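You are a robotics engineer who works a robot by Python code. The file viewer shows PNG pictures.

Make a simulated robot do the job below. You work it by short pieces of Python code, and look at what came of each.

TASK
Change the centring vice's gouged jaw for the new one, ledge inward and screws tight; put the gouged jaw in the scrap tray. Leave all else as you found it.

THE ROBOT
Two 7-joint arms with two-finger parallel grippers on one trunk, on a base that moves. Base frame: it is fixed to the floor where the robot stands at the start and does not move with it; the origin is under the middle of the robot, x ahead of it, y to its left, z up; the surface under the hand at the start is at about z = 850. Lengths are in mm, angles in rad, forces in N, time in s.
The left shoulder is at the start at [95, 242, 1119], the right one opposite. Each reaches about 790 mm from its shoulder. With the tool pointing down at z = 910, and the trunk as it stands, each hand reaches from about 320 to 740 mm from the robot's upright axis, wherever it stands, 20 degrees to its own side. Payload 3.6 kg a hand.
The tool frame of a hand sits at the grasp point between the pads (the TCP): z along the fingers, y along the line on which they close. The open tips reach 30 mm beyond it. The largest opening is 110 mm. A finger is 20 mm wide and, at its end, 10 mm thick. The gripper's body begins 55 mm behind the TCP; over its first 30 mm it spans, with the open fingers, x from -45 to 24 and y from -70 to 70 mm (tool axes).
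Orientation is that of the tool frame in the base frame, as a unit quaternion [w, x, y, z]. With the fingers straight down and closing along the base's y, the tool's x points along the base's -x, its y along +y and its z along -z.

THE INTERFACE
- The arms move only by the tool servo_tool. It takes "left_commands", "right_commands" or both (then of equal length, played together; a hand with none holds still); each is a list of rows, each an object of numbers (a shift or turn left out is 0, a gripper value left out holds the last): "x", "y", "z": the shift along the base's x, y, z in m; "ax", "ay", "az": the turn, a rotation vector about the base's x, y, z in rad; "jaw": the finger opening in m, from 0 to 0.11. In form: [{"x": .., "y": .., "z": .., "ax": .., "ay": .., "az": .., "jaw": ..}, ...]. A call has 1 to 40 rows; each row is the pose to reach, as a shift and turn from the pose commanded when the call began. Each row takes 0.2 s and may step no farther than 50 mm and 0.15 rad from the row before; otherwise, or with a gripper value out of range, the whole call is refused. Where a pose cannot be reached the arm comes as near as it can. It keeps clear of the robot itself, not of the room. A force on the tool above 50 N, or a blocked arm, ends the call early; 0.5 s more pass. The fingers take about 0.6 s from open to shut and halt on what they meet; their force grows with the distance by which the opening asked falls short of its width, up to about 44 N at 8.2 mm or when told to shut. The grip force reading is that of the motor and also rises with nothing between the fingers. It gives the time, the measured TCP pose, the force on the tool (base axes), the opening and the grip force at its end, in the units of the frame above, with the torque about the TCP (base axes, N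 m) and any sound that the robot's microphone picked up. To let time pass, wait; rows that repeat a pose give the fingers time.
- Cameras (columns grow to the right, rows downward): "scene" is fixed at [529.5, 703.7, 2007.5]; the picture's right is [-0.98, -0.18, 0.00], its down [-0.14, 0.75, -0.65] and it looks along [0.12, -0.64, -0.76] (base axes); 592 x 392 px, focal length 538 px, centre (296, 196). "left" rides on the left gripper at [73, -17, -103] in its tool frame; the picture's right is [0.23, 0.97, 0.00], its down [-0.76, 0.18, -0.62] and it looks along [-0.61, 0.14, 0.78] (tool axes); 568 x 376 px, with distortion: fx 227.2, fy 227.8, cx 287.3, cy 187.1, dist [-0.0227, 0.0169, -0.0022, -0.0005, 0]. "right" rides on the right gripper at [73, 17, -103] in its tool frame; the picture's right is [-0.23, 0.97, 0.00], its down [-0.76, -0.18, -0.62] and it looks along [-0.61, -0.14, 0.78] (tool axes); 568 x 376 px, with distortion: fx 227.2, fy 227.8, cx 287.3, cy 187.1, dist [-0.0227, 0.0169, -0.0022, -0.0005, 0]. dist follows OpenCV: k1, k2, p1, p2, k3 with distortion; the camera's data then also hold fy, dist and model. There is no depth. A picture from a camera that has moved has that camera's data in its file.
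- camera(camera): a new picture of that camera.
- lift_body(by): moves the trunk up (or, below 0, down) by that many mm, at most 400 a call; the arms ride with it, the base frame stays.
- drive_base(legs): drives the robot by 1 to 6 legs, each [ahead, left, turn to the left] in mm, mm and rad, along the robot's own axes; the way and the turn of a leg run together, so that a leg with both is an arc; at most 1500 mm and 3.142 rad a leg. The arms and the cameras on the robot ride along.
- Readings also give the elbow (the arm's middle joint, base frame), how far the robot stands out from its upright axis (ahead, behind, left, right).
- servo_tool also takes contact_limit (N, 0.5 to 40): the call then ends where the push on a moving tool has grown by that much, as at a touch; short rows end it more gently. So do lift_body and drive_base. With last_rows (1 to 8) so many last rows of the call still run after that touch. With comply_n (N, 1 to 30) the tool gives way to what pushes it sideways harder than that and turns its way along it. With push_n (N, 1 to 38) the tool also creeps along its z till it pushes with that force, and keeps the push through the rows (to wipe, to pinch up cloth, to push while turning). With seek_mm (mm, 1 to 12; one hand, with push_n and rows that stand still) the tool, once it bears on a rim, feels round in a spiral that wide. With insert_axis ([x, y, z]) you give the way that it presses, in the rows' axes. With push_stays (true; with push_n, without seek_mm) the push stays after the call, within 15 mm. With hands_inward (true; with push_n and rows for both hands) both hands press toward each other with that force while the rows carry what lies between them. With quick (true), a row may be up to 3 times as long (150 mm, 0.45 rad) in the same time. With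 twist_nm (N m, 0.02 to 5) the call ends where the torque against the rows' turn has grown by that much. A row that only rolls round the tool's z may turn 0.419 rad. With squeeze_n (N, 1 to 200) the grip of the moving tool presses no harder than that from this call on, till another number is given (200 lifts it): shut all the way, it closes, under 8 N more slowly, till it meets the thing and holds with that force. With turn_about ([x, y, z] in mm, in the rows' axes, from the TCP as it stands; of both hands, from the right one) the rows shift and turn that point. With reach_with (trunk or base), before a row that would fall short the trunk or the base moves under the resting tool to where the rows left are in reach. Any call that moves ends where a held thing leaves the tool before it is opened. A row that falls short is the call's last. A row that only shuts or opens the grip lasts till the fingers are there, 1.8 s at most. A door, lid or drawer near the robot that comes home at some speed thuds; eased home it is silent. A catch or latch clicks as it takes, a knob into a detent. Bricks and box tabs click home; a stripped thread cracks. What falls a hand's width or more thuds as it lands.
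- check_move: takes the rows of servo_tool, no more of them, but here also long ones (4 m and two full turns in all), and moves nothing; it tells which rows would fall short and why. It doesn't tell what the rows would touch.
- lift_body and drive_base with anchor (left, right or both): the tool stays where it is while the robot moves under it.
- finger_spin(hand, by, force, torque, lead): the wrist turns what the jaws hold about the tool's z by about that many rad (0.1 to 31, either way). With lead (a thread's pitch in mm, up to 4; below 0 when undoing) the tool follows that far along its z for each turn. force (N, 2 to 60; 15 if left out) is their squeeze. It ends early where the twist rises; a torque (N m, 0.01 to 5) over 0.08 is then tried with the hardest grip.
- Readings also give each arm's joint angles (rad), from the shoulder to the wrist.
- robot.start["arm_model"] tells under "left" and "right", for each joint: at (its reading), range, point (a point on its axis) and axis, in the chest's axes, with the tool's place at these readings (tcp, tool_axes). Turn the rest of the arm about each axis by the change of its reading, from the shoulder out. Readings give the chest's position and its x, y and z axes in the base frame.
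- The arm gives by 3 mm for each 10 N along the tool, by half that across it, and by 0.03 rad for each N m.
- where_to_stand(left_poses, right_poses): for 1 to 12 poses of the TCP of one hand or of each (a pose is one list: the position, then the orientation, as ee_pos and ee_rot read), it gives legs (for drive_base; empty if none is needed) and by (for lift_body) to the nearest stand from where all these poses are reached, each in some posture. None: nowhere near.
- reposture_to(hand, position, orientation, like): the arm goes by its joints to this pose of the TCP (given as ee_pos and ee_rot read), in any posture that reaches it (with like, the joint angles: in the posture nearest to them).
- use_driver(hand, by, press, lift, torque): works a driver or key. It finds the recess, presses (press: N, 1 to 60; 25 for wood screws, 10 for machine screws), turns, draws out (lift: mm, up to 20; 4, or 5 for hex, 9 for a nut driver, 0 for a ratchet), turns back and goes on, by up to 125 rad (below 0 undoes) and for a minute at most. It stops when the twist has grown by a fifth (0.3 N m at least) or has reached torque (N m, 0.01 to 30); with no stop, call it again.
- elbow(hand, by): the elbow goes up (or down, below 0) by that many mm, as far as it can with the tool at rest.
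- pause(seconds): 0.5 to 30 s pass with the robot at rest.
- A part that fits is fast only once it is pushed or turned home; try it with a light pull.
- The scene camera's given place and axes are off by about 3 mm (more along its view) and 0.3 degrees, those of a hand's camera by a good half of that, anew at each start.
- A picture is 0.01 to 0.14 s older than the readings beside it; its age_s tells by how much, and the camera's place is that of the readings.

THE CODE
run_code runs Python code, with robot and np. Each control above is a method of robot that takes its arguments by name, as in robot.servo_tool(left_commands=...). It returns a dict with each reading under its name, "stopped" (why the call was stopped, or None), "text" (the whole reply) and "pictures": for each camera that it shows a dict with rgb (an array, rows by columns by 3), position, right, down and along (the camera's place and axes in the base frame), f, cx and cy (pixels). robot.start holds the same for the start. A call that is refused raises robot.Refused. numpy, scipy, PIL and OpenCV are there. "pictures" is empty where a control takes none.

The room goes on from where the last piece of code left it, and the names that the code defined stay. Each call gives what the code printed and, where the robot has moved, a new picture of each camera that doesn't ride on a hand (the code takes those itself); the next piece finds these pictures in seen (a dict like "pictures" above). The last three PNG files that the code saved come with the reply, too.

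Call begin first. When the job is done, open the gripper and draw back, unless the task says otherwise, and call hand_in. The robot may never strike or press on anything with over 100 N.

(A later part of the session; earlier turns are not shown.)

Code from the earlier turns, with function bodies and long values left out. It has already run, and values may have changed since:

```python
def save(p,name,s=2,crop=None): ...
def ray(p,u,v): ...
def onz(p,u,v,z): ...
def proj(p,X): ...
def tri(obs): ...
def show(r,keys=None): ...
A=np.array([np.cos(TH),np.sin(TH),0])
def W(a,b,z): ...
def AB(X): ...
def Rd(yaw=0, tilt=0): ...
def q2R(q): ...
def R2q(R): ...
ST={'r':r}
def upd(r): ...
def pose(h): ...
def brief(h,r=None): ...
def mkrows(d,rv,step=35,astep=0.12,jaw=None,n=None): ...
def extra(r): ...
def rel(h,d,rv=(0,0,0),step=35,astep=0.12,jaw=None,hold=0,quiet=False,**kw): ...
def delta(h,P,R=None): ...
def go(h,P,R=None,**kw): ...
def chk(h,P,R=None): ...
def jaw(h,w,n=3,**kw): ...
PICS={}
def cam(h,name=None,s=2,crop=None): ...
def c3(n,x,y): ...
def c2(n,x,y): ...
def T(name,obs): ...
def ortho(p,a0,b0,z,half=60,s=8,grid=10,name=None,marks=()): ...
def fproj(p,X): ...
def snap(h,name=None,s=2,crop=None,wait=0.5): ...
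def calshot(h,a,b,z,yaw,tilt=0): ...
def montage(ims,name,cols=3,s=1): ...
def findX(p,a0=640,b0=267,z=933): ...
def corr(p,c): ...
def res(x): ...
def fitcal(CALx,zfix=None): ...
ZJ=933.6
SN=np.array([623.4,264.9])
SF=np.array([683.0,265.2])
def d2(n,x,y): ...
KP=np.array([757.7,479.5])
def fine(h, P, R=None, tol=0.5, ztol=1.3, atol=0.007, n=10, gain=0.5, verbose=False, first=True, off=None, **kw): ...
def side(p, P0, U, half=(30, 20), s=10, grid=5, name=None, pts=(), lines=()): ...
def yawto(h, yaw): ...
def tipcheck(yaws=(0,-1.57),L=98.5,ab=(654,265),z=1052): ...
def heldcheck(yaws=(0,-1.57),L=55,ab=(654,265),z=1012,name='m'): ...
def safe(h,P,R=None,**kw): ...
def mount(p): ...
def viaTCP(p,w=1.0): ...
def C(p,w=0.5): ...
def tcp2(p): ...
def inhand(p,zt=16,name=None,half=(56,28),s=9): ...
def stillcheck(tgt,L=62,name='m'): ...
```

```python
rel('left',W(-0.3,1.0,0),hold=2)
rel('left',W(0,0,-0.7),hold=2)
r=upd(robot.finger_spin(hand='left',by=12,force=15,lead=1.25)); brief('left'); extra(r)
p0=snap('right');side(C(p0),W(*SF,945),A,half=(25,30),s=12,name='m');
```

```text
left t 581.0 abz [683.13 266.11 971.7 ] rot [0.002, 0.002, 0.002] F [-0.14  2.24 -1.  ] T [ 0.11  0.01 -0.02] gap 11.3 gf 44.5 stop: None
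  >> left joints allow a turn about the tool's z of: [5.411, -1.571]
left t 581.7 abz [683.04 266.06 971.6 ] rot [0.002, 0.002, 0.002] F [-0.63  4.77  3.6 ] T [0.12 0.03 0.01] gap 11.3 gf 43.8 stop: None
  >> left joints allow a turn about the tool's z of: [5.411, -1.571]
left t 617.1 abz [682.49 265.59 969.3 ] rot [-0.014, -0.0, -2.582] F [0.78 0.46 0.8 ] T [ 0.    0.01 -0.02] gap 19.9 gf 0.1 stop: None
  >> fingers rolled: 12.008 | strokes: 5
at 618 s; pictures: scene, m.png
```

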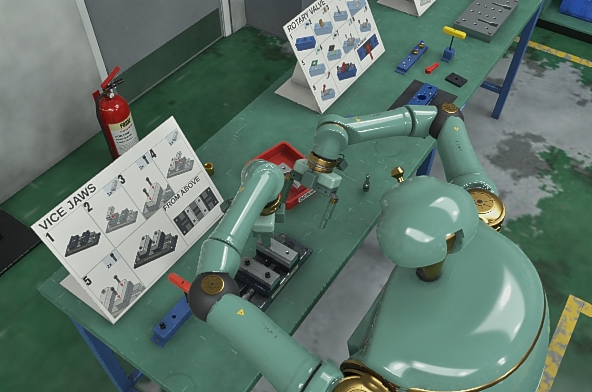

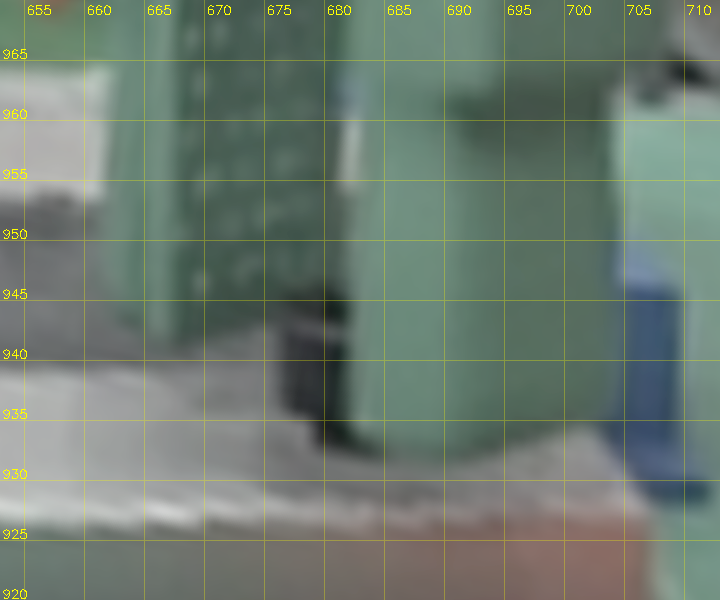

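```python
r=upd(robot.finger_spin(hand='left',by=7,force=15,lead=1.25)); brief('left'); extra(r)
rel('left',[0,0,30],step=6,contact_limit=5)
p0=snap('right');side(C(p0),W(*SF,945),A,half=(20,25),s=12,name='m');
rel('left',[0,0,40],quiet=True)
print(ST['r']['left_joint angles'])
```

```text
left t 642.9 abz [683.19 265.25 969.1 ] rot [0.008, 0.005, 2.972] F [ 0.36 -0.06 -0.6 ] T [-0.02  0.    0.01] gap 18.6 gf 0.0 stop: None
  >> fingers rolled: 6.999 | strokes: 4
left t 644.5 abz [ 684.4   266.46 1000.2 ] rot [0.008, 0.005, 2.972] F [ 0.09 -1.17 -0.4 ] T [-0.01  0.03  0.  ] gap 18.6 gf 0.0 stop: None
  >> left joints allow a turn about the tool's z of: [2.094, -4.887]
[1.908, -0.017, -1.431, 1.267, 2.424, -2.164, -1.253]
at 646 s; pictures: scene, m.png
```

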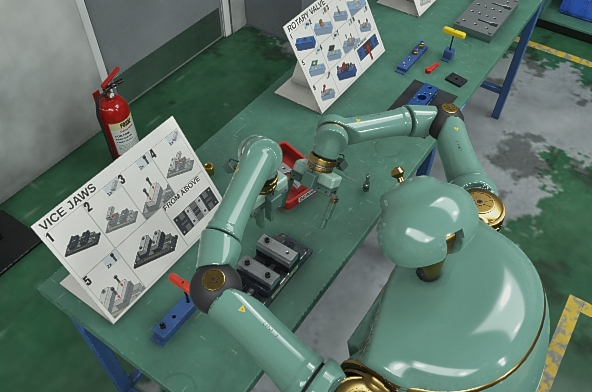

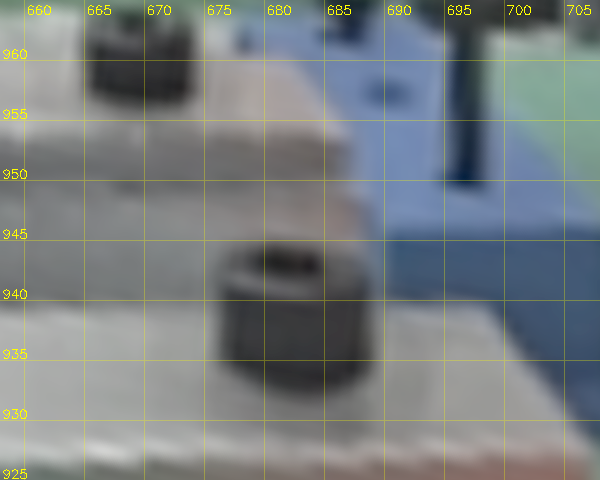

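```python
print('elbow',AB(ST['r']['left_elbow']))
def yawto(h,yaw):
    # shortest roll that keeps joint 7 inside its range
    p,R=pose(h); y0=(R*Rd().inv()).as_rotvec()[2]; j=ST['r'][h+'_joint angles'][6]
    sg=1 if h=='left' else -1
    c=[yaw-y0+k*2*np.pi for k in(-1,0,1)]; c=[d for d in c if abs(j+sg*d)<2.95] or c
    d=min(c,key=abs); return rel(h,[0,0,0],[0,0,d],astep=0.25,quiet=True)
yawto('left',0); brief('left'); print(ST['r']['left_joint angles'],AB(ST['r']['left_elbow']))
safe('left',W(680,560,1045),Rd(0),quiet=True,jaw=28)
safe('left',W(757.5,562.5,1000),Rd(0),quiet=True)
safe('left',W(757.5,562.5,940),Rd(0),step=10,contact_limit=4)
p=snap('left','sc1',4,(200,40,400,200))
ortho(C(p),757.5,562.5,890.5,half=(20,20),s=14,grid=5,name='m',marks=[(757.5,562.5,6.5)]); print(AB(tcp2(p)[0]))
```

```text
elbow [ 581.87  532.6  1177.1 ]
left t 649.1 abz [ 681.86  265.75 1039.2 ] rot [0.01, -0.006, 0.008] F [-1.02 -0.9  -0.2 ] T [-0.03 -0.06 -0.01] gap 18.6 gf 0.1 stop: None
[2.217, -0.052, -1.895, 1.274, 2.615, -1.691, 1.728] [ 557.92  523.68 1260.9 ]
left t 655.2 abz [756.   560.63 940.3 ] rot [0.003, -0.003, 0.004] F [-0.05 -0.13 -0.8 ] T [0.   0.   0.01] gap 27.9 gf 0.0 stop: None
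  >> left joints allow a turn about the tool's z of: [4.887, -2.094]
[755.71 560.23 940.65]
at 656 s; pictures: scene, sc1.png, m.png
```

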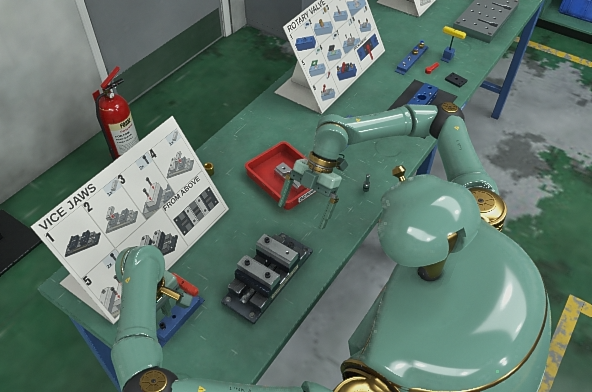

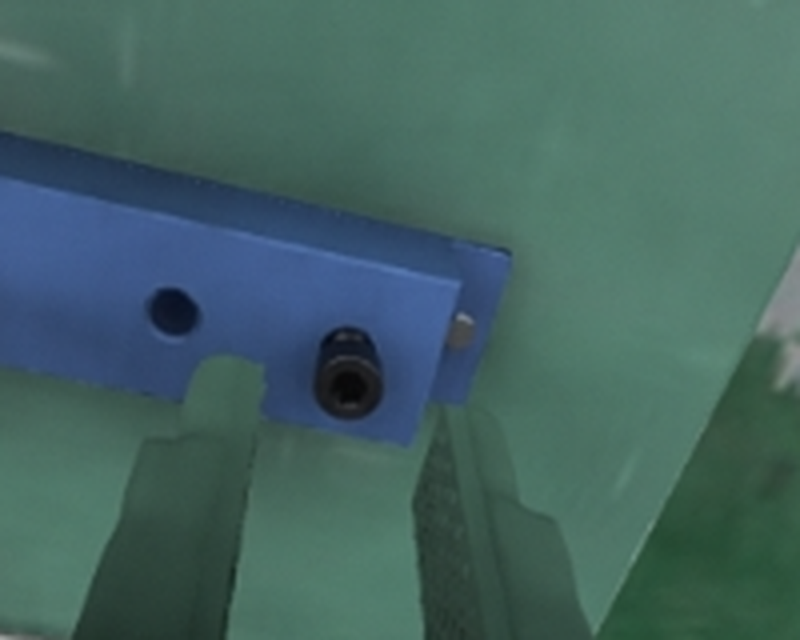

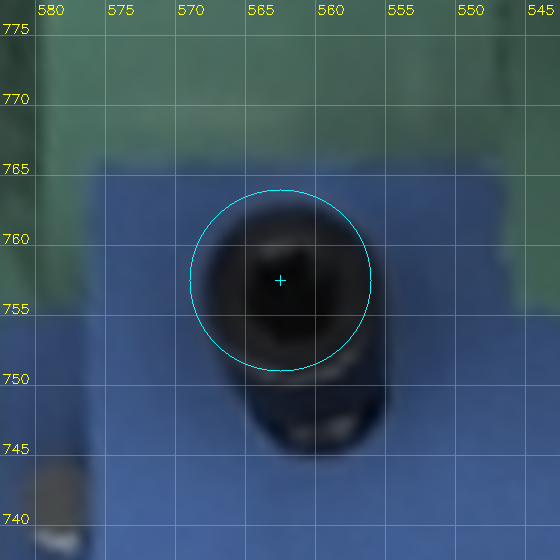

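```python
rel('left',W(0.9,1.3,-26),step=3,contact_limit=4)
p=snap('left','a',4,(200,40,400,200)); print(AB(tcp2(p)[0]))
jaw('left',0,n=2,squeeze_n=20)
upd(robot.pause(seconds=0.5)); brief('left')
r=rel('left',[0,0,30],step=3,contact_limit=6)
jaw('left',0,n=2,squeeze_n=200)
p=snap('left','b',4,(200,40,400,200))
```

```text
left t 657.9 abz [756.04 562.95 913.2 ] rot [0.003, -0.003, 0.002] F [-0.36 -0.17  0.8 ] T [0.03 0.01 0.  ] gap 27.9 gf 0.1 stop: None
  >> left joints allow a turn about the tool's z of: [4.538, -2.094]
[756.42 563.14 913.9 ]
left t 660.0 abz [756.08 562.86 914.1 ] rot [0.004, -0.001, -0.0] F [-1.03  1.07  1.2 ] T [ 0.02 -0.    0.01] gap 12.0 gf 17.5 stop: None
  >> left joints allow a turn about the tool's z of: [4.538, -2.094]
left t 660.5 abz [756.17 562.9  914.1 ] rot [0.004, -0.001, -0.0] F [-0.25  0.55  1.7 ] T [-0.    0.05  0.  ] gap 12.0 gf 17.2 stop: None
left t 663.0 abz [755.8  561.31 945.7 ] rot [0.004, -0.001, -0.0] F [-0.19  0.9   0.1 ] T [-0.03 -0.    0.02] gap 12.0 gf 16.8 stop: None
  >> left joints allow a turn about the tool's z of: [4.887, -2.094]
left t 663.5 abz [756.01 560.85 945.  ] rot [0.004, -0.001, 0.002] F [ 0.33 -0.73 -0.9 ] T [-0.01  0.02 -0.01] gap 11.6 gf 43.2 stop: None
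  >> left joints allow a turn about the tool's z of: [4.887, -2.094]
at 664 s; pictures: scene, a.png, b.png
```

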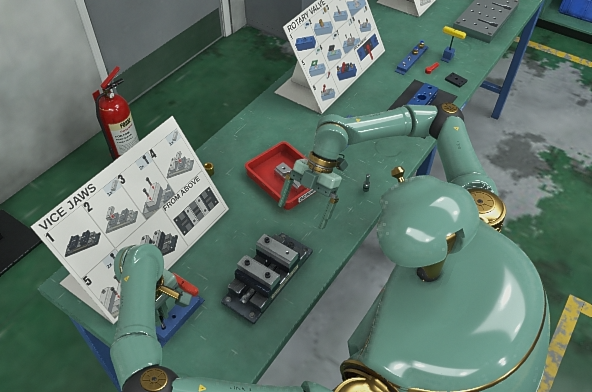

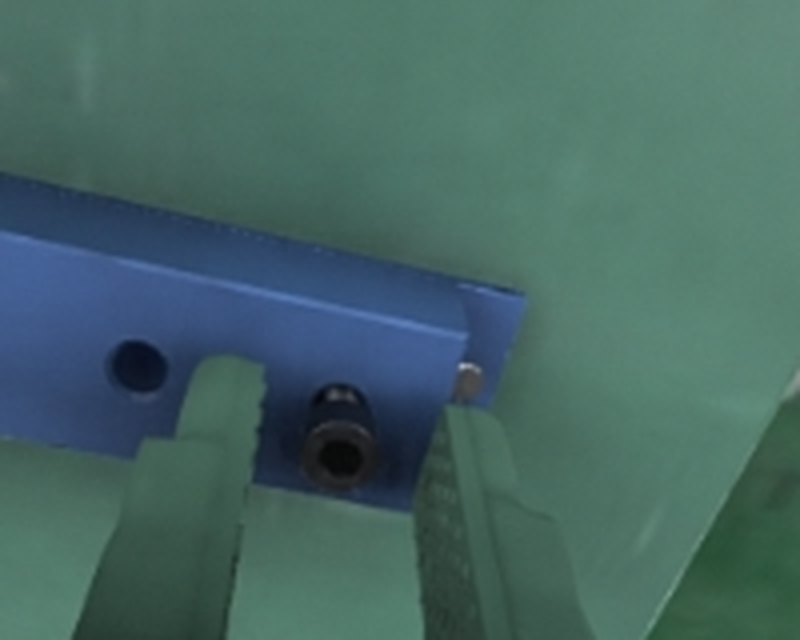

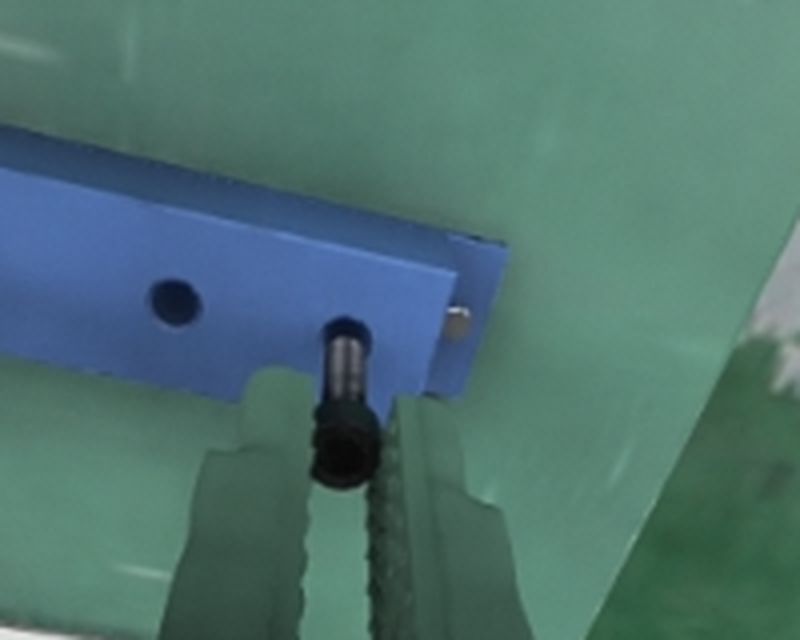

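```python
rel('left',[0,0,110],quiet=True)
safe('left',W(640,275,1055),Rd(0),quiet=True)
ps=heldcheck((-1.57,0),L=62,ab=(645,265),z=1016)
```

```text
tcp [ 646.5   264.27 1015.6 ]
tcp [ 645.28  266.24 1015.8 ]
at 674 s; pictures: scene, m.png
```

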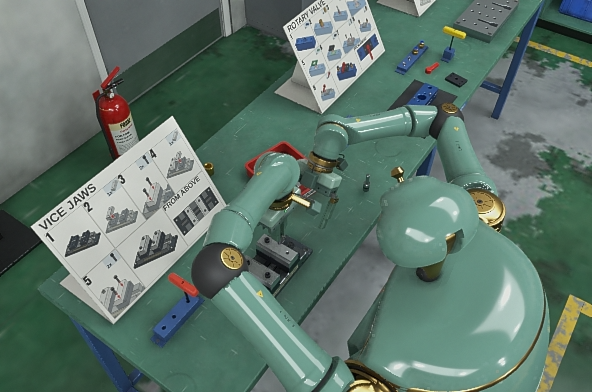

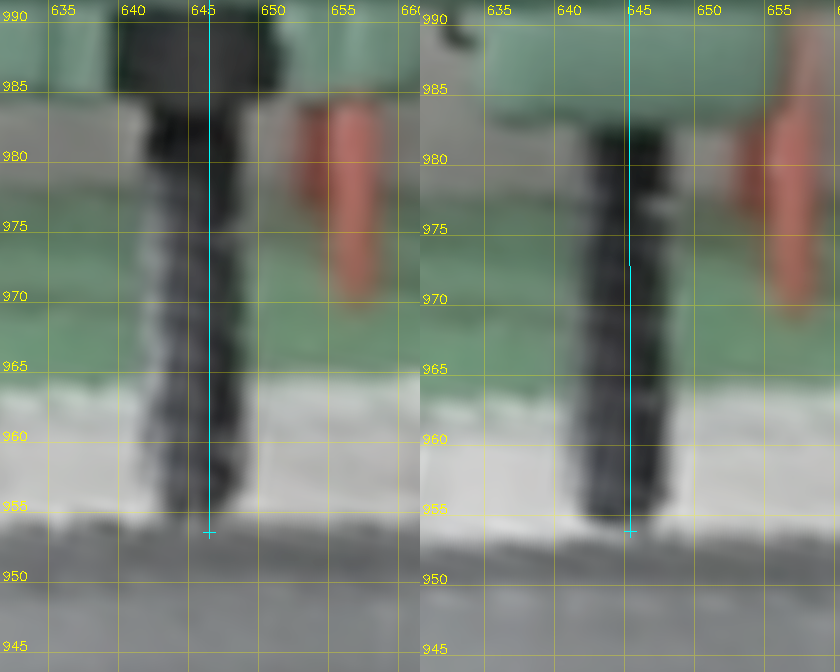

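```python
safe('left',W(SN[0]+0.3,SN[1]+0.3,1008),Rd(0),quiet=True)
safe('left',W(SN[0]+0.3,SN[1]+0.3,ZJ+61+4),Rd(0),step=3,contact_limit=4)
stillcheck(SN,L=61);
```

```text
left t 675.3 abz [625.26 267.02 998.2 ] rot [-0.004, 0.001, 0.004] F [-0.67  0.02 -0.3 ] T [ 0.03 -0.04  0.01] gap 11.6 gf 43.2 stop: None
  >> left joints allow a turn about the tool's z of: [5.76, -1.571]
tip [625.   265.6  937.32] rot [-4.33  1.11  3.98]
at 676 s; pictures: scene, m.png
```

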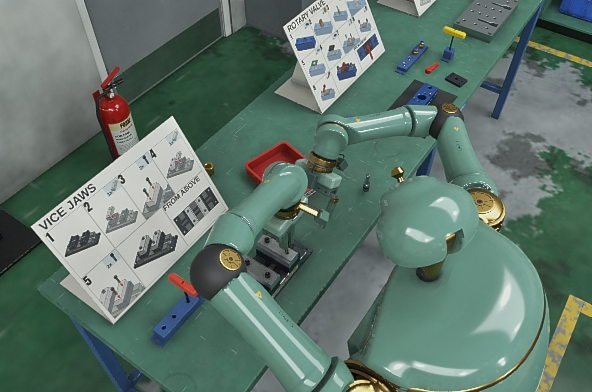

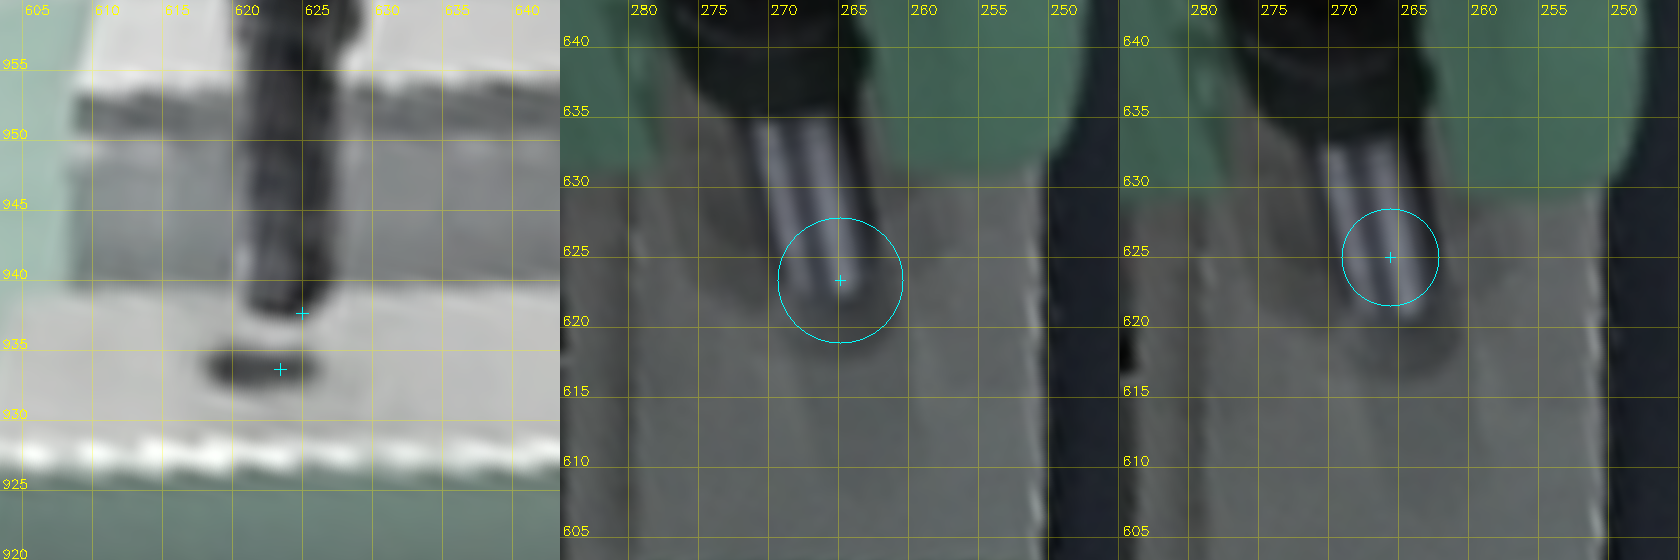

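```python
rel('left',W(-1.5,-0.2,-1),hold=1)
stillcheck(SN,L=61)
r=rel('left',W(0,0,-28),step=1,contact_limit=4)
upd(robot.pause(seconds=0.5)); brief('left')
```

```text
left t 676.4 abz [623.19 266.74 996.6 ] rot [-0.004, 0.001, 0.004] F [ 0.7  -0.56  0.4 ] T [ 0.05  0.02 -0.03] gap 11.6 gf 43.1 stop: None
  >> left joints allow a turn about the tool's z of: [5.76, -1.571]
tip [623.53 265.58 936.57] rot [-4.33  1.11  3.98]
left t 682.8 abz [622.37 265.16 970.1 ] rot [-0.004, 0.001, 0.004] F [ 0.67 -1.23  0.  ] T [-0.09 -0.04  0.  ] gap 11.6 gf 43.2 stop: None
  >> left joints allow a turn about the tool's z of: [5.76, -1.571]
left t 683.3 abz [622.4  264.84 969.6 ] rot [-0.007, 0.003, 0.004] F [ 0.61 -4.01 -2.2 ] T [-0.07 -0.03 -0.05] gap 11.6 gf 43.1 stop: None
at 683 s; pictures: scene, m.png
```

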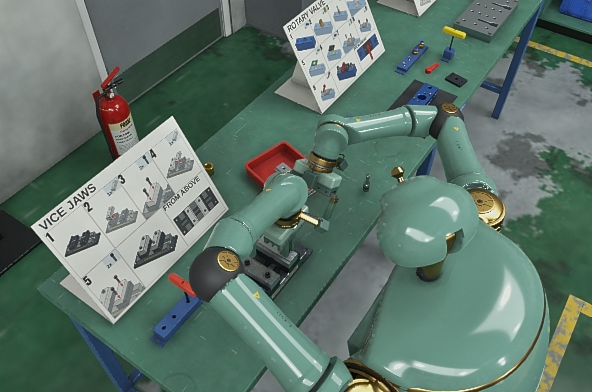

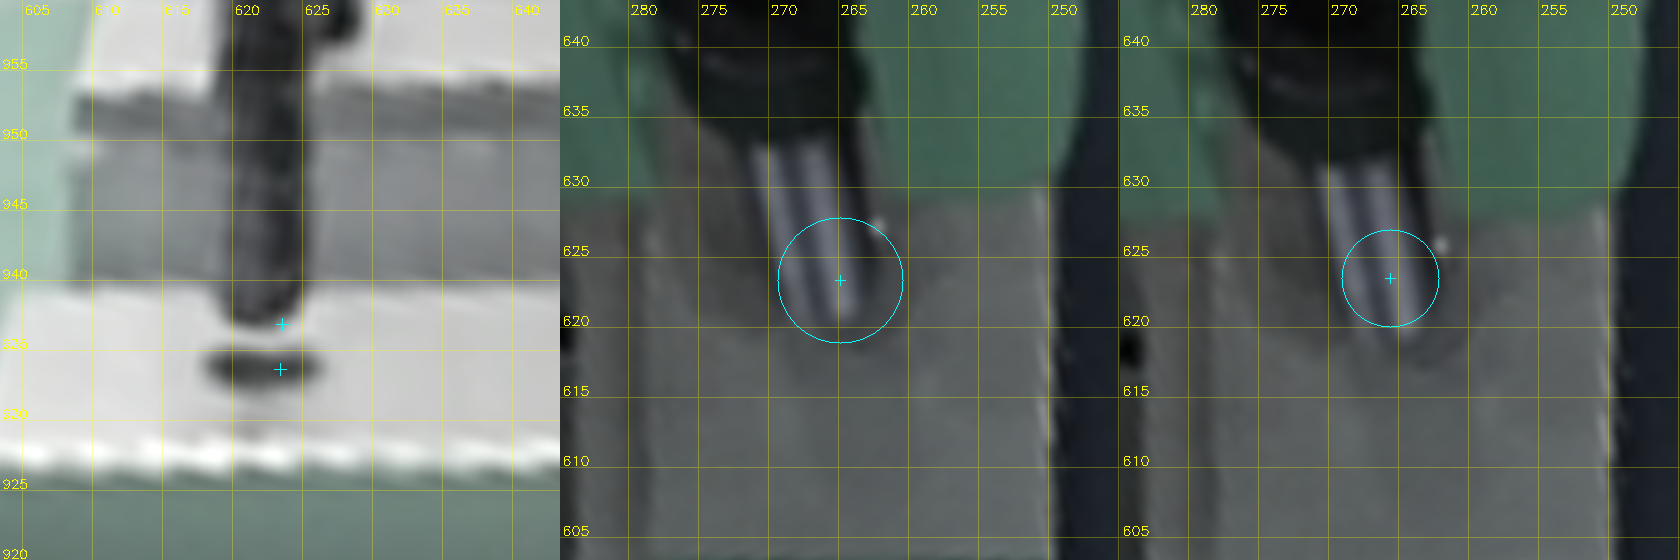

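```python
rel('left',W(0.2,-1.0,0),hold=2)
rel('left',W(0,0,-0.7),hold=2)
r=upd(robot.finger_spin(hand='left',by=19,force=15,lead=1.25)); brief('left'); extra(r)
rel('left',[0,0,20],step=6,contact_limit=5)
p0=snap('right');side(C(p0),W(653,265,940),A,half=(18,55),s=12,name='m');
```

```text
left t 684.0 abz [622.4  264.84 969.6 ] rot [-0.006, 0.001, 0.002] F [-0.07 -2.01 -1.1 ] T [-0.06  0.01  0.02] gap 11.6 gf 43.3 stop: None
  >> left joints allow a turn about the tool's z of: [5.76, -1.571]
left t 684.7 abz [622.44 264.75 969.6 ] rot [-0.006, 0.001, 0.002] F [-2.28 -1.04  1.6 ] T [-0.08  0.03  0.01] gap 11.6 gf 43.2 stop: None
  >> left joints allow a turn about the tool's z of: [5.76, -1.571]
left t 739.8 abz [621.59 264.69 968.  ] rot [0.015, 0.003, 2.966] F [ 0.22 -0.01  0.3 ] T [-0.03  0.01 -0.01] gap 20.9 gf 0.1 stop: None
  >> fingers rolled: 19.007 | strokes: 7
left t 741.1 abz [622.79 265.68 988.4 ] rot [0.014, 0.006, 2.966] F [-1.03  1.29  0.  ] T [ 0.02 -0.01  0.01] gap 20.9 gf 0.0 stop: None
  >> left joints allow a turn about the tool's z of: [2.443, -4.887]
at 742 s; pictures: scene, m.png
```

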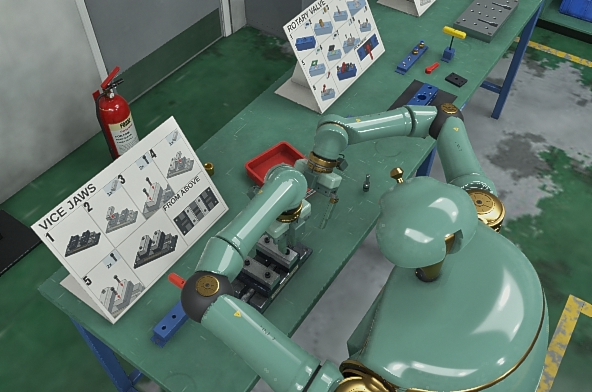

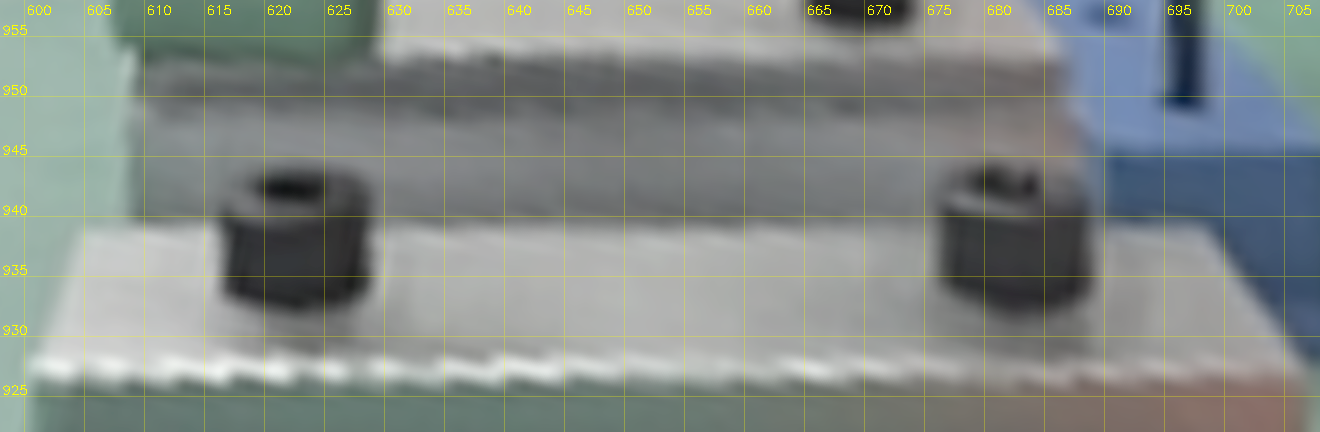

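```python
rel('left',[0,0,60],quiet=True)
yawto('left',0)
safe('left',W(*KP,1050),Rd(0),quiet=True,jaw=50)
safe('left',W(*KP,1000),Rd(0),quiet=True)
p1=snap('left'); 
safe('left',W(*KP,953),Rd(0),step=5,contact_limit=5)
p2=snap('left','g5',0); print(AB(tcp2(p2)[0]))
montage([ortho(C(p),*KP,960.5,half=(48,22),s=9,grid=5,marks=[KP,AB(tcp2(p)[0])[:2]]) for p in(PICS['g2'],p1,p2)],'m',3)
```

```text
left t 751.6 abz [760.86 478.47 952.1 ] rot [0.0, 0.0, -0.002] F [0.27 0.12 0.7 ] T [-0.01  0.   -0.01] gap 49.8 gf 0.0 stop: None
  >> left joints allow a turn about the tool's z of: [5.061, -1.92]
[760.56 478.41 952.95]
at 752 s; pictures: scene, m.png
```

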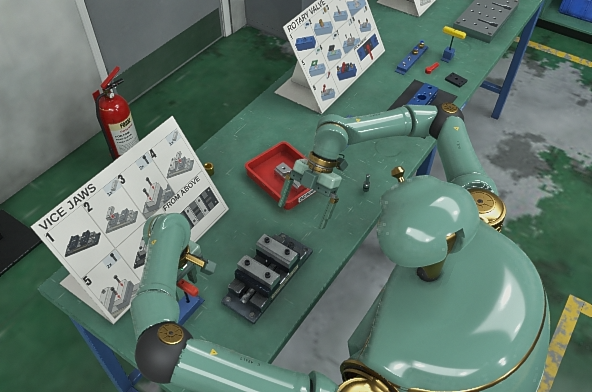

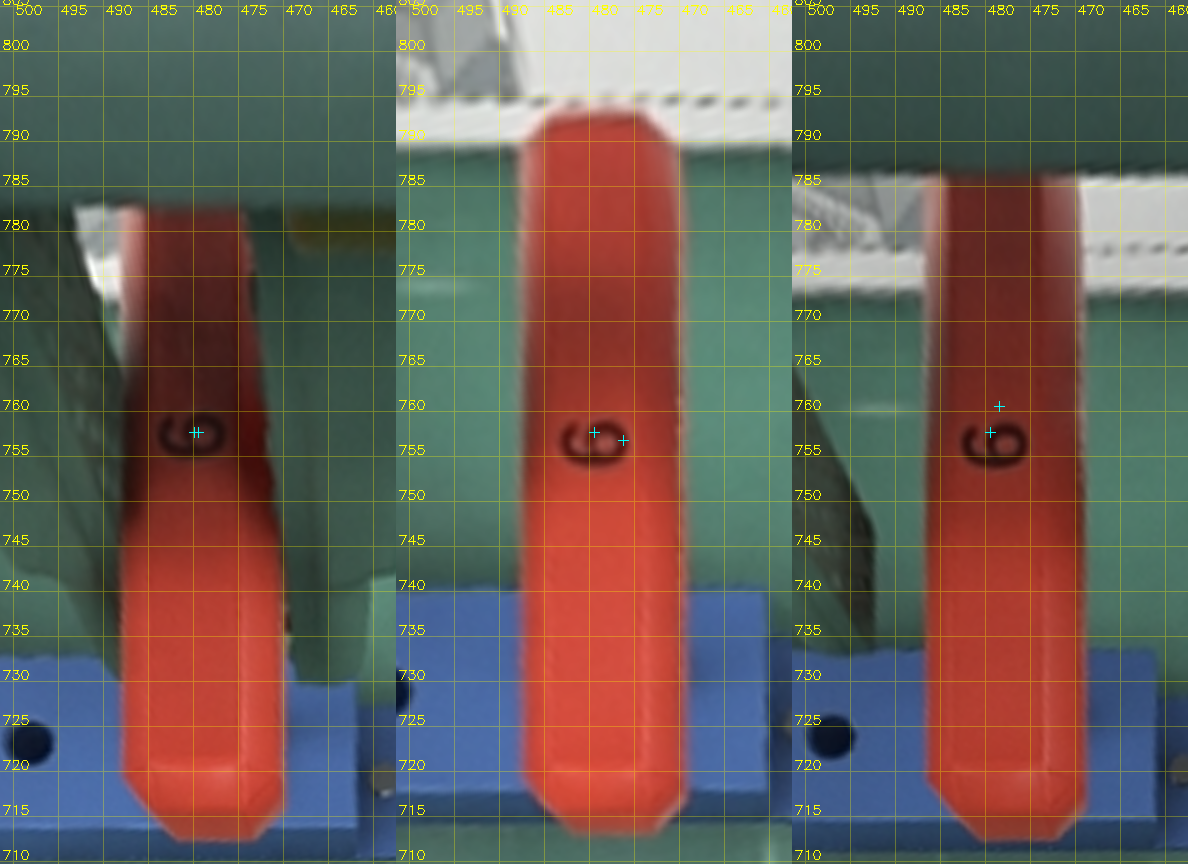

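```python
rel('left',W(-3.5,0.5,0),hold=1)
p2=snap('left'); print(AB(tcp2(p2)[0]))
jaw('left',0,n=3,squeeze_n=200)
rel('left',[0,0,40],step=8,contact_limit=10)
p3=snap('left')
montage([inhand(p,zt=-7.4,half=(48,22)) for p in(PICS['g2'],p2,p3)],'a',3)
rel('left',[0,0,95],quiet=True)
safe('left',W(654,265,1080),Rd(0),quiet=True)
tipcheck((0,-1.57,-3.0),z=1058)
```

```text
left t 752.8 abz [756.53 478.58 953.1 ] rot [0.0, 0.0, -0.002] F [ 0.4  -0.15  0.  ] T [-0.04  0.01 -0.01] gap 49.8 gf 0.0 stop: None
  >> left joints allow a turn about the tool's z of: [5.061, -1.92]
[756.02 478.6  952.9 ]
left t 754.5 abz [756.45 478.99 953.6 ] rot [0.002, -0.002, 0.006] F [ 0.5   0.34 -0.2 ] T [-0.   -0.07  0.  ] gap 17.2 gf 43.8 stop: None
  >> left joints allow a turn about the tool's z of: [5.061, -1.92]
left t 756.5 abz [757.11 477.53 994.  ] rot [0.0, 0.0, 0.006] F [ 0.08 -0.18 -1.5 ] T [-0.03 -0.01 -0.02] gap 17.2 gf 43.9 stop: None
  >> left joints allow a turn about the tool's z of: [5.061, -1.92]
at 768 s; pictures: scene, a.png, m.png
```

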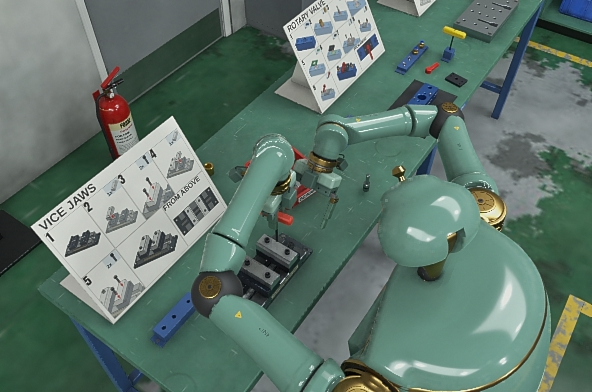

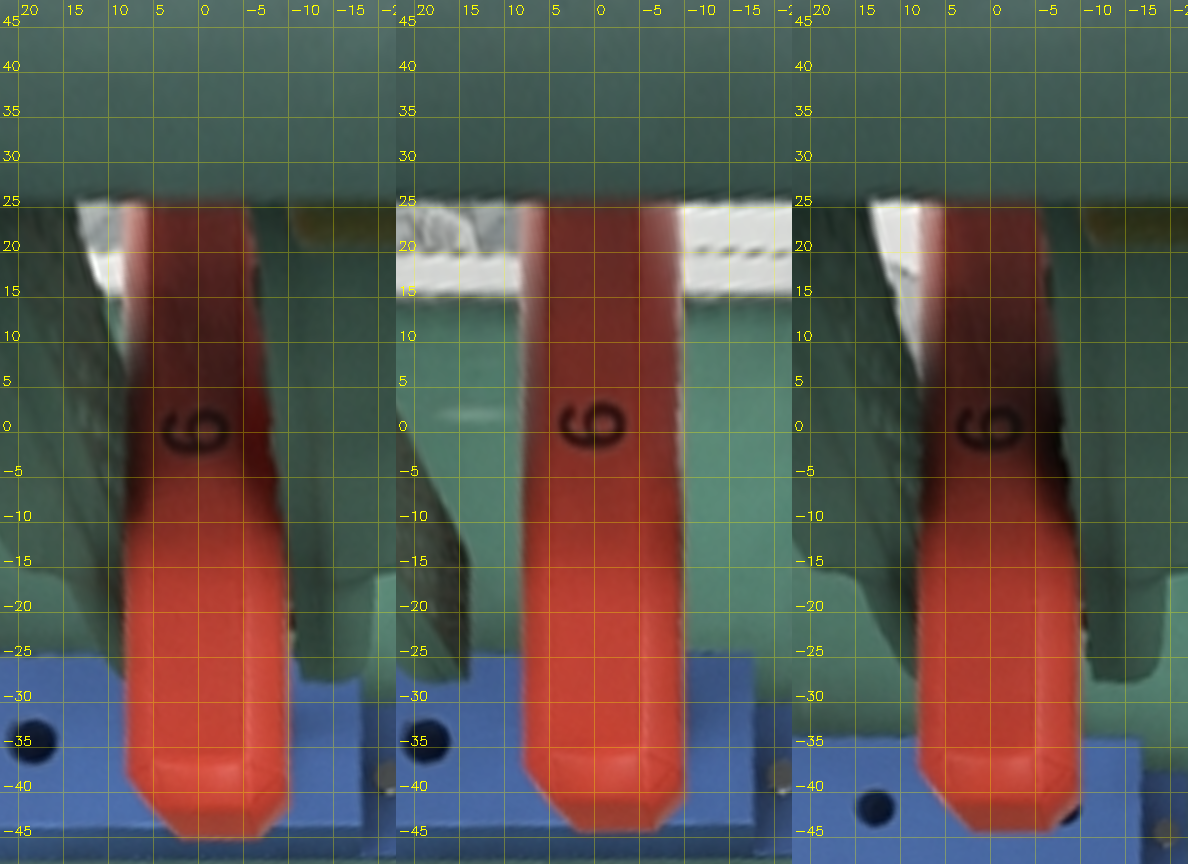

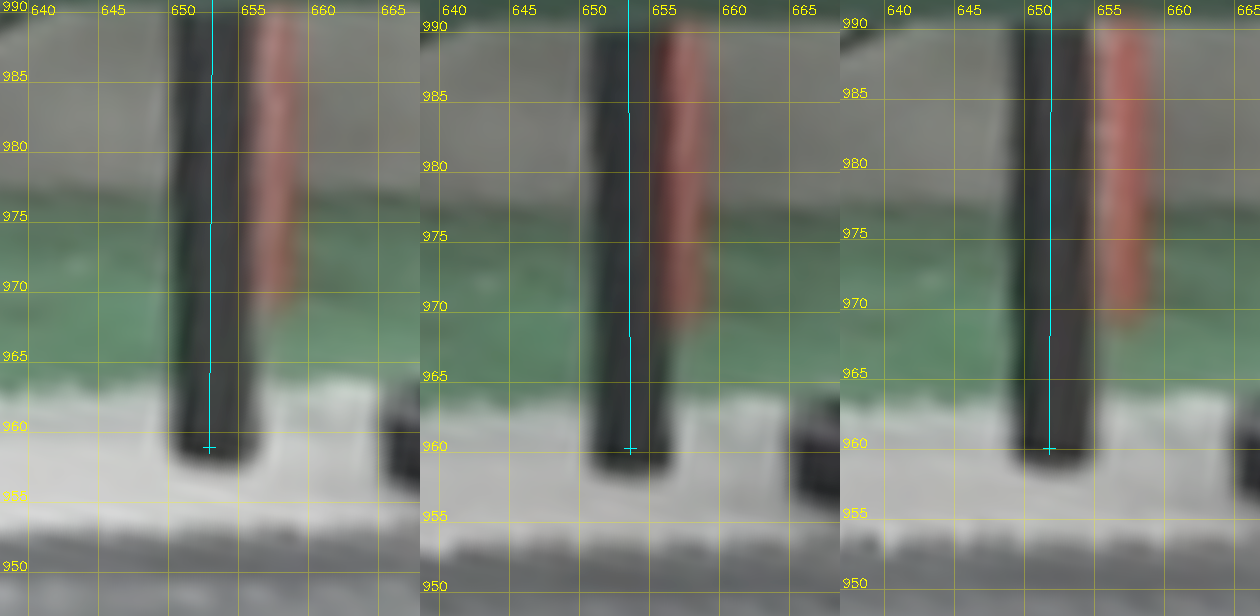

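```python
KT=np.array([0,0,99.3])
def overscrew(S,yaw=-0.5,z=948.5):
    yawto('left',yaw)
    safe('left',W(*S,z+99.3+10),Rd(yaw),quiet=True)
    safe('left',W(*S,z+99.3),Rd(yaw),quiet=True,step=4,contact_limit=5)
    for i in range(3):
        p=snap('left'); P,R=tcp2(p); e=W(*S,z)-(P+R.apply(KT)); print('tip err',AB(e))
        if np.linalg.norm(e[:2])<0.8: break
        rel('left',e*0.8,hold=1,quiet=True)
    return snap('right',wait=0)
SN2=np.array([623.0,264.9]);SF2=np.array([682.9,265.3])
p0=overscrew(SN2)
r=upd(robot.use_driver(hand='left',by=15,press=10,lift=5)); brief('left'); extra(r)
p1=snap('right')
montage([side(C(p),W(*SN,945),A,half=(22,22),s=12,pts=[W(*SN,941.6)]) for p in(p0,p1)],'m',2)
```

```text
tip err [-1.78  1.53 -0.29]
tip err [ 0.    0.46 -0.61]
left t 835.9 abz [ 625.89  262.25 1042.6 ] rot [0.03, -0.007, -1.273] F [ 0.35  0.93 -1.1 ] T [ 0.   -0.03  0.01] gap 17.2 gf 44.3 stop: the bit has found no recess
  >> turned: 0.0 | stopped: the bit has found no recess
at 836 s; pictures: scene, m.png
```

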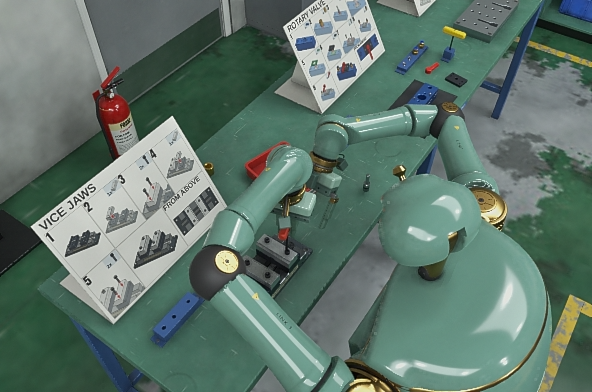

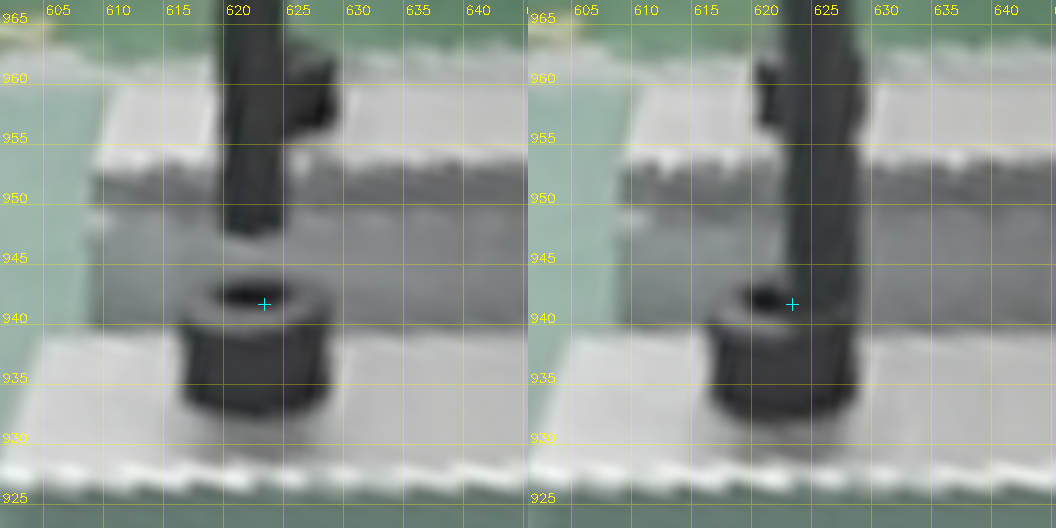

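```python
rel('left',[0,0,15],step=5,contact_limit=8)
tipcheck((-1.57,0),L=99.3,z=1058)
safe('left',W(660,290,1062),Rd(0),quiet=True); pa=snap('left')
safe('left',W(650,235,1062),Rd(0),quiet=True); pb=snap('left')
montage([ortho(C(p),653,265,942.5,half=(45,15),s=11,grid=5,marks=[(*SN2,6.5),(*SF2,6.5)]) for p in(pa,pb)]+[inhand(pb,zt=-7.4,half=(45,15),s=11)],'a',3)
```

```text
left t 837.4 abz [ 625.08  261.12 1056.8 ] rot [0.03, -0.009, -1.273] F [-0.77 -0.24 -0.1 ] T [-0.02 -0.01  0.01] gap 17.2 gf 43.7 stop: None
  >> left joints allow a turn about the tool's z of: [4.538, -2.618]
at 845 s; pictures: scene, m.png, a.png
```

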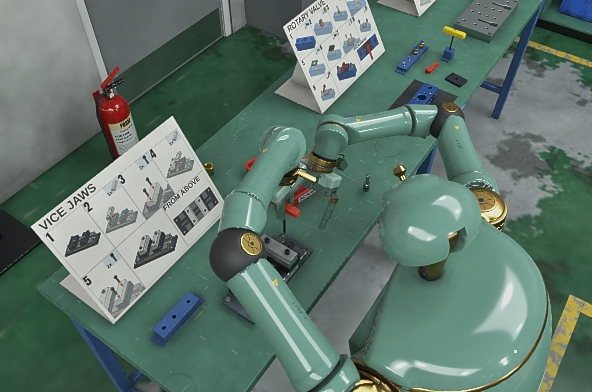

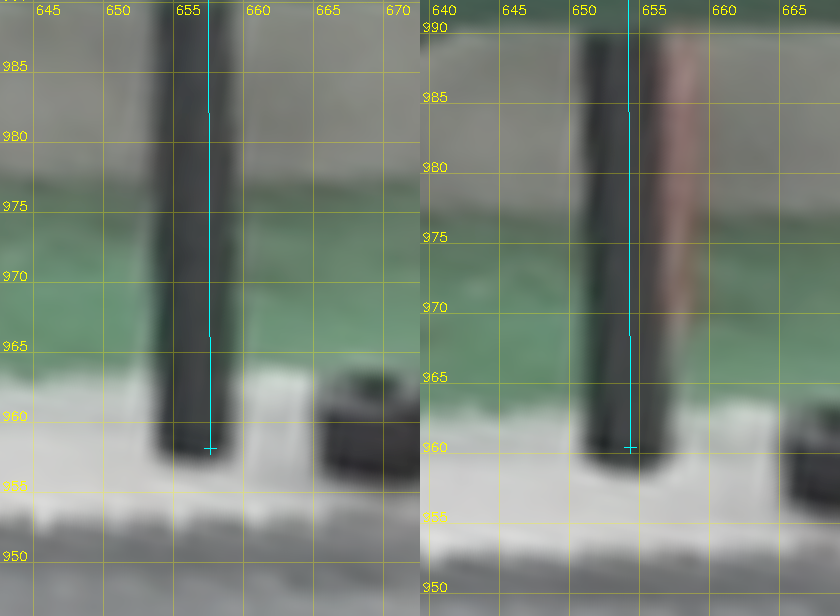

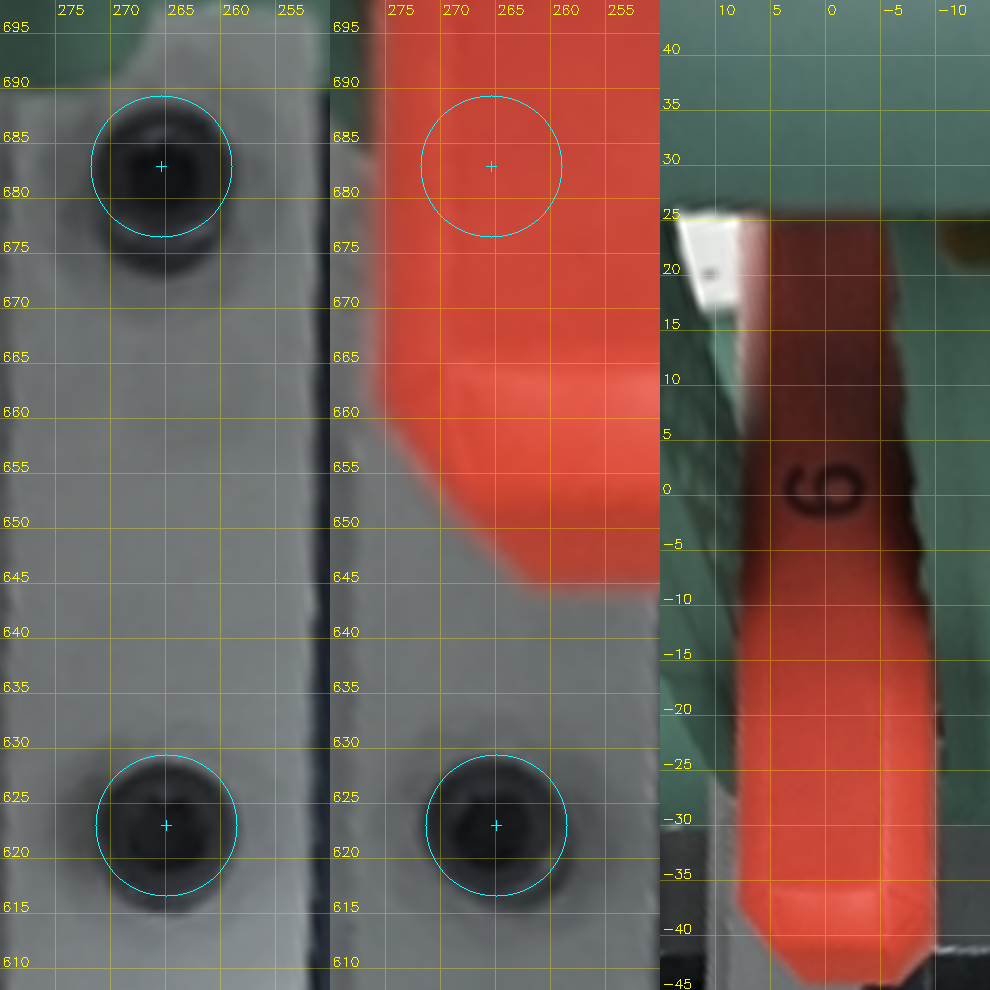

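```python
SN2=np.array([622.7,265.0]);SF2=np.array([682.5,265.3])
p0=overscrew(SN2,yaw=0.8,z=946.5)
r=rel('left',[0,0,-10],step=0.7,contact_limit=4)
upd(robot.pause(seconds=0.5)); brief('left')
p1=snap('right',wait=0)
montage([side(C(p),W(*SN,945),A,half=(22,22),s=12,pts=[W(*SN,941.6)]) for p in(p0,p1)],'m',2)
```

```text
tip err [-0.84  2.02 -0.15]
tip err [-1.63  0.24  0.4 ]
tip err [-1.54 -0.33  0.45]
left t 853.2 abz [ 620.57  265.   1041.8 ] rot [-0.002, 0.002, 0.803] F [0.77 0.24 1.9 ] T [-0.02 -0.06 -0.01] gap 17.2 gf 44.5 stop: stopped in row 9 (left hand): the force on the tool changed by as much as was asked; the commanded pose now lies on the row's line, as far along as the tool got
  >> left joints allow a turn about the tool's z of: [6.283, -0.524] | stopped in row 9 (left hand): the force on the tool changed by as much as was asked; the commanded pose now lies on the row's line, as far along as the tool got
left t 853.7 abz [ 620.57  265.   1041.8 ] rot [-0.002, 0.002, 0.803] F [-0.22  0.23  1.4 ] T [-0.    0.01 -0.01] gap 17.2 gf 44.3 stop: None
at 854 s; pictures: scene, m.png
```

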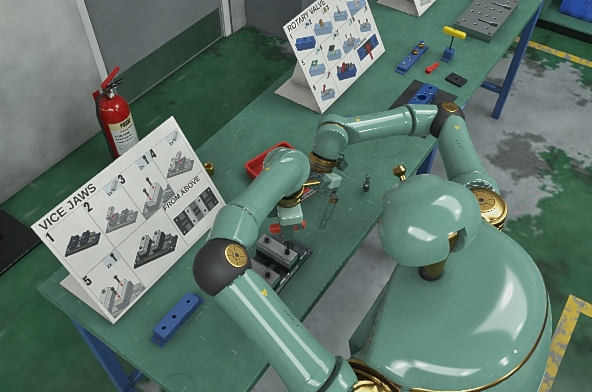

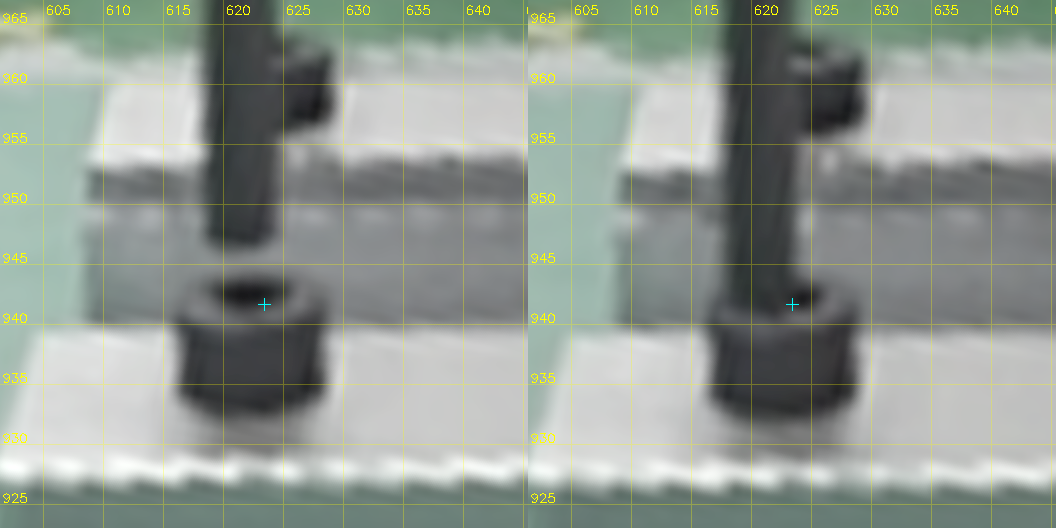

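```python
rel('left',W(1.7,0,0.3),step=0.6,hold=2)
p0=snap('right'); pl=snap('left',wait=0); P,R=tcp2(pl); print('tip',AB(P+R.apply(KT)))
side(C(p0),W(*SN,945),A,half=(22,22),s=12,pts=[W(*SN,941.6)],name='m');
```

```text
left t 854.7 abz [ 621.57  264.02 1043.  ] rot [-0.001, 0.004, 0.803] F [-0.15 -0.4   0.6 ] T [-0.04  0.01  0.01] gap 17.2 gf 44.2 stop: None
  >> left joints allow a turn about the tool's z of: [6.283, -0.524]
tip [622.63 263.66 943.5 ]
at 855 s; pictures: scene, m.png
```

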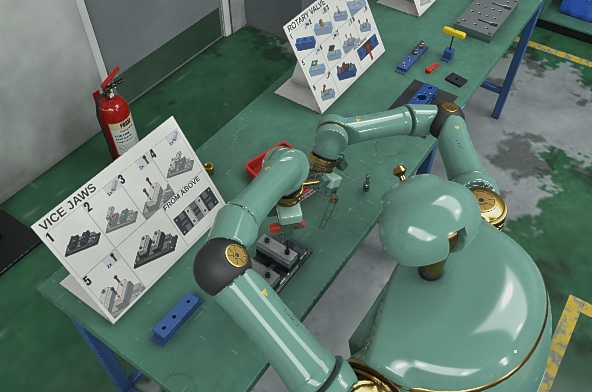

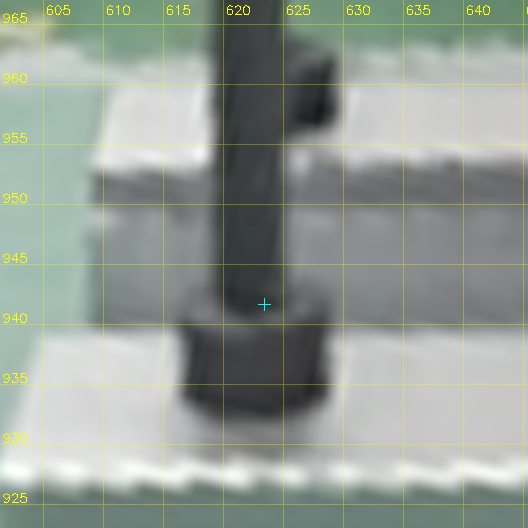

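```python
rel('left',W(0.3,0.6,0),hold=1,quiet=True)
rel('left',W(0,0,-2.0),step=0.7,hold=1)
for i in range(10):
    if ST['r']['left_contact_force'][2]<1.5 and i>0: break
    r=rel('left',[0,0,0],[0,0,-0.12],astep=0.06,hold=1,quiet=True); brief('left')
```

```text
left t 857.0 abz [ 622.35  265.92 1040.4 ] rot [-0.003, 0.006, 0.803] F [-1.32 -0.71  0.  ] T [-0.01  0.05 -0.02] gap 17.2 gf 44.5 stop: None
  >> left joints allow a turn about the tool's z of: [6.283, -0.698]
left t 858.0 abz [ 622.22  265.97 1040.2 ] rot [-0.006, 0.007, 0.68] F [ 0.32 -2.16  2.3 ] T [-0.15 -0.01  0.01] gap 17.2 gf 43.9 stop: None
left t 858.8 abz [ 622.05  266.11 1040.  ] rot [-0.007, 0.005, 0.559] F [ 0.41 -2.34  1.2 ] T [-0.11 -0.02  0.03] gap 17.2 gf 43.7 stop: None
at 859 s; pictures: scene
```

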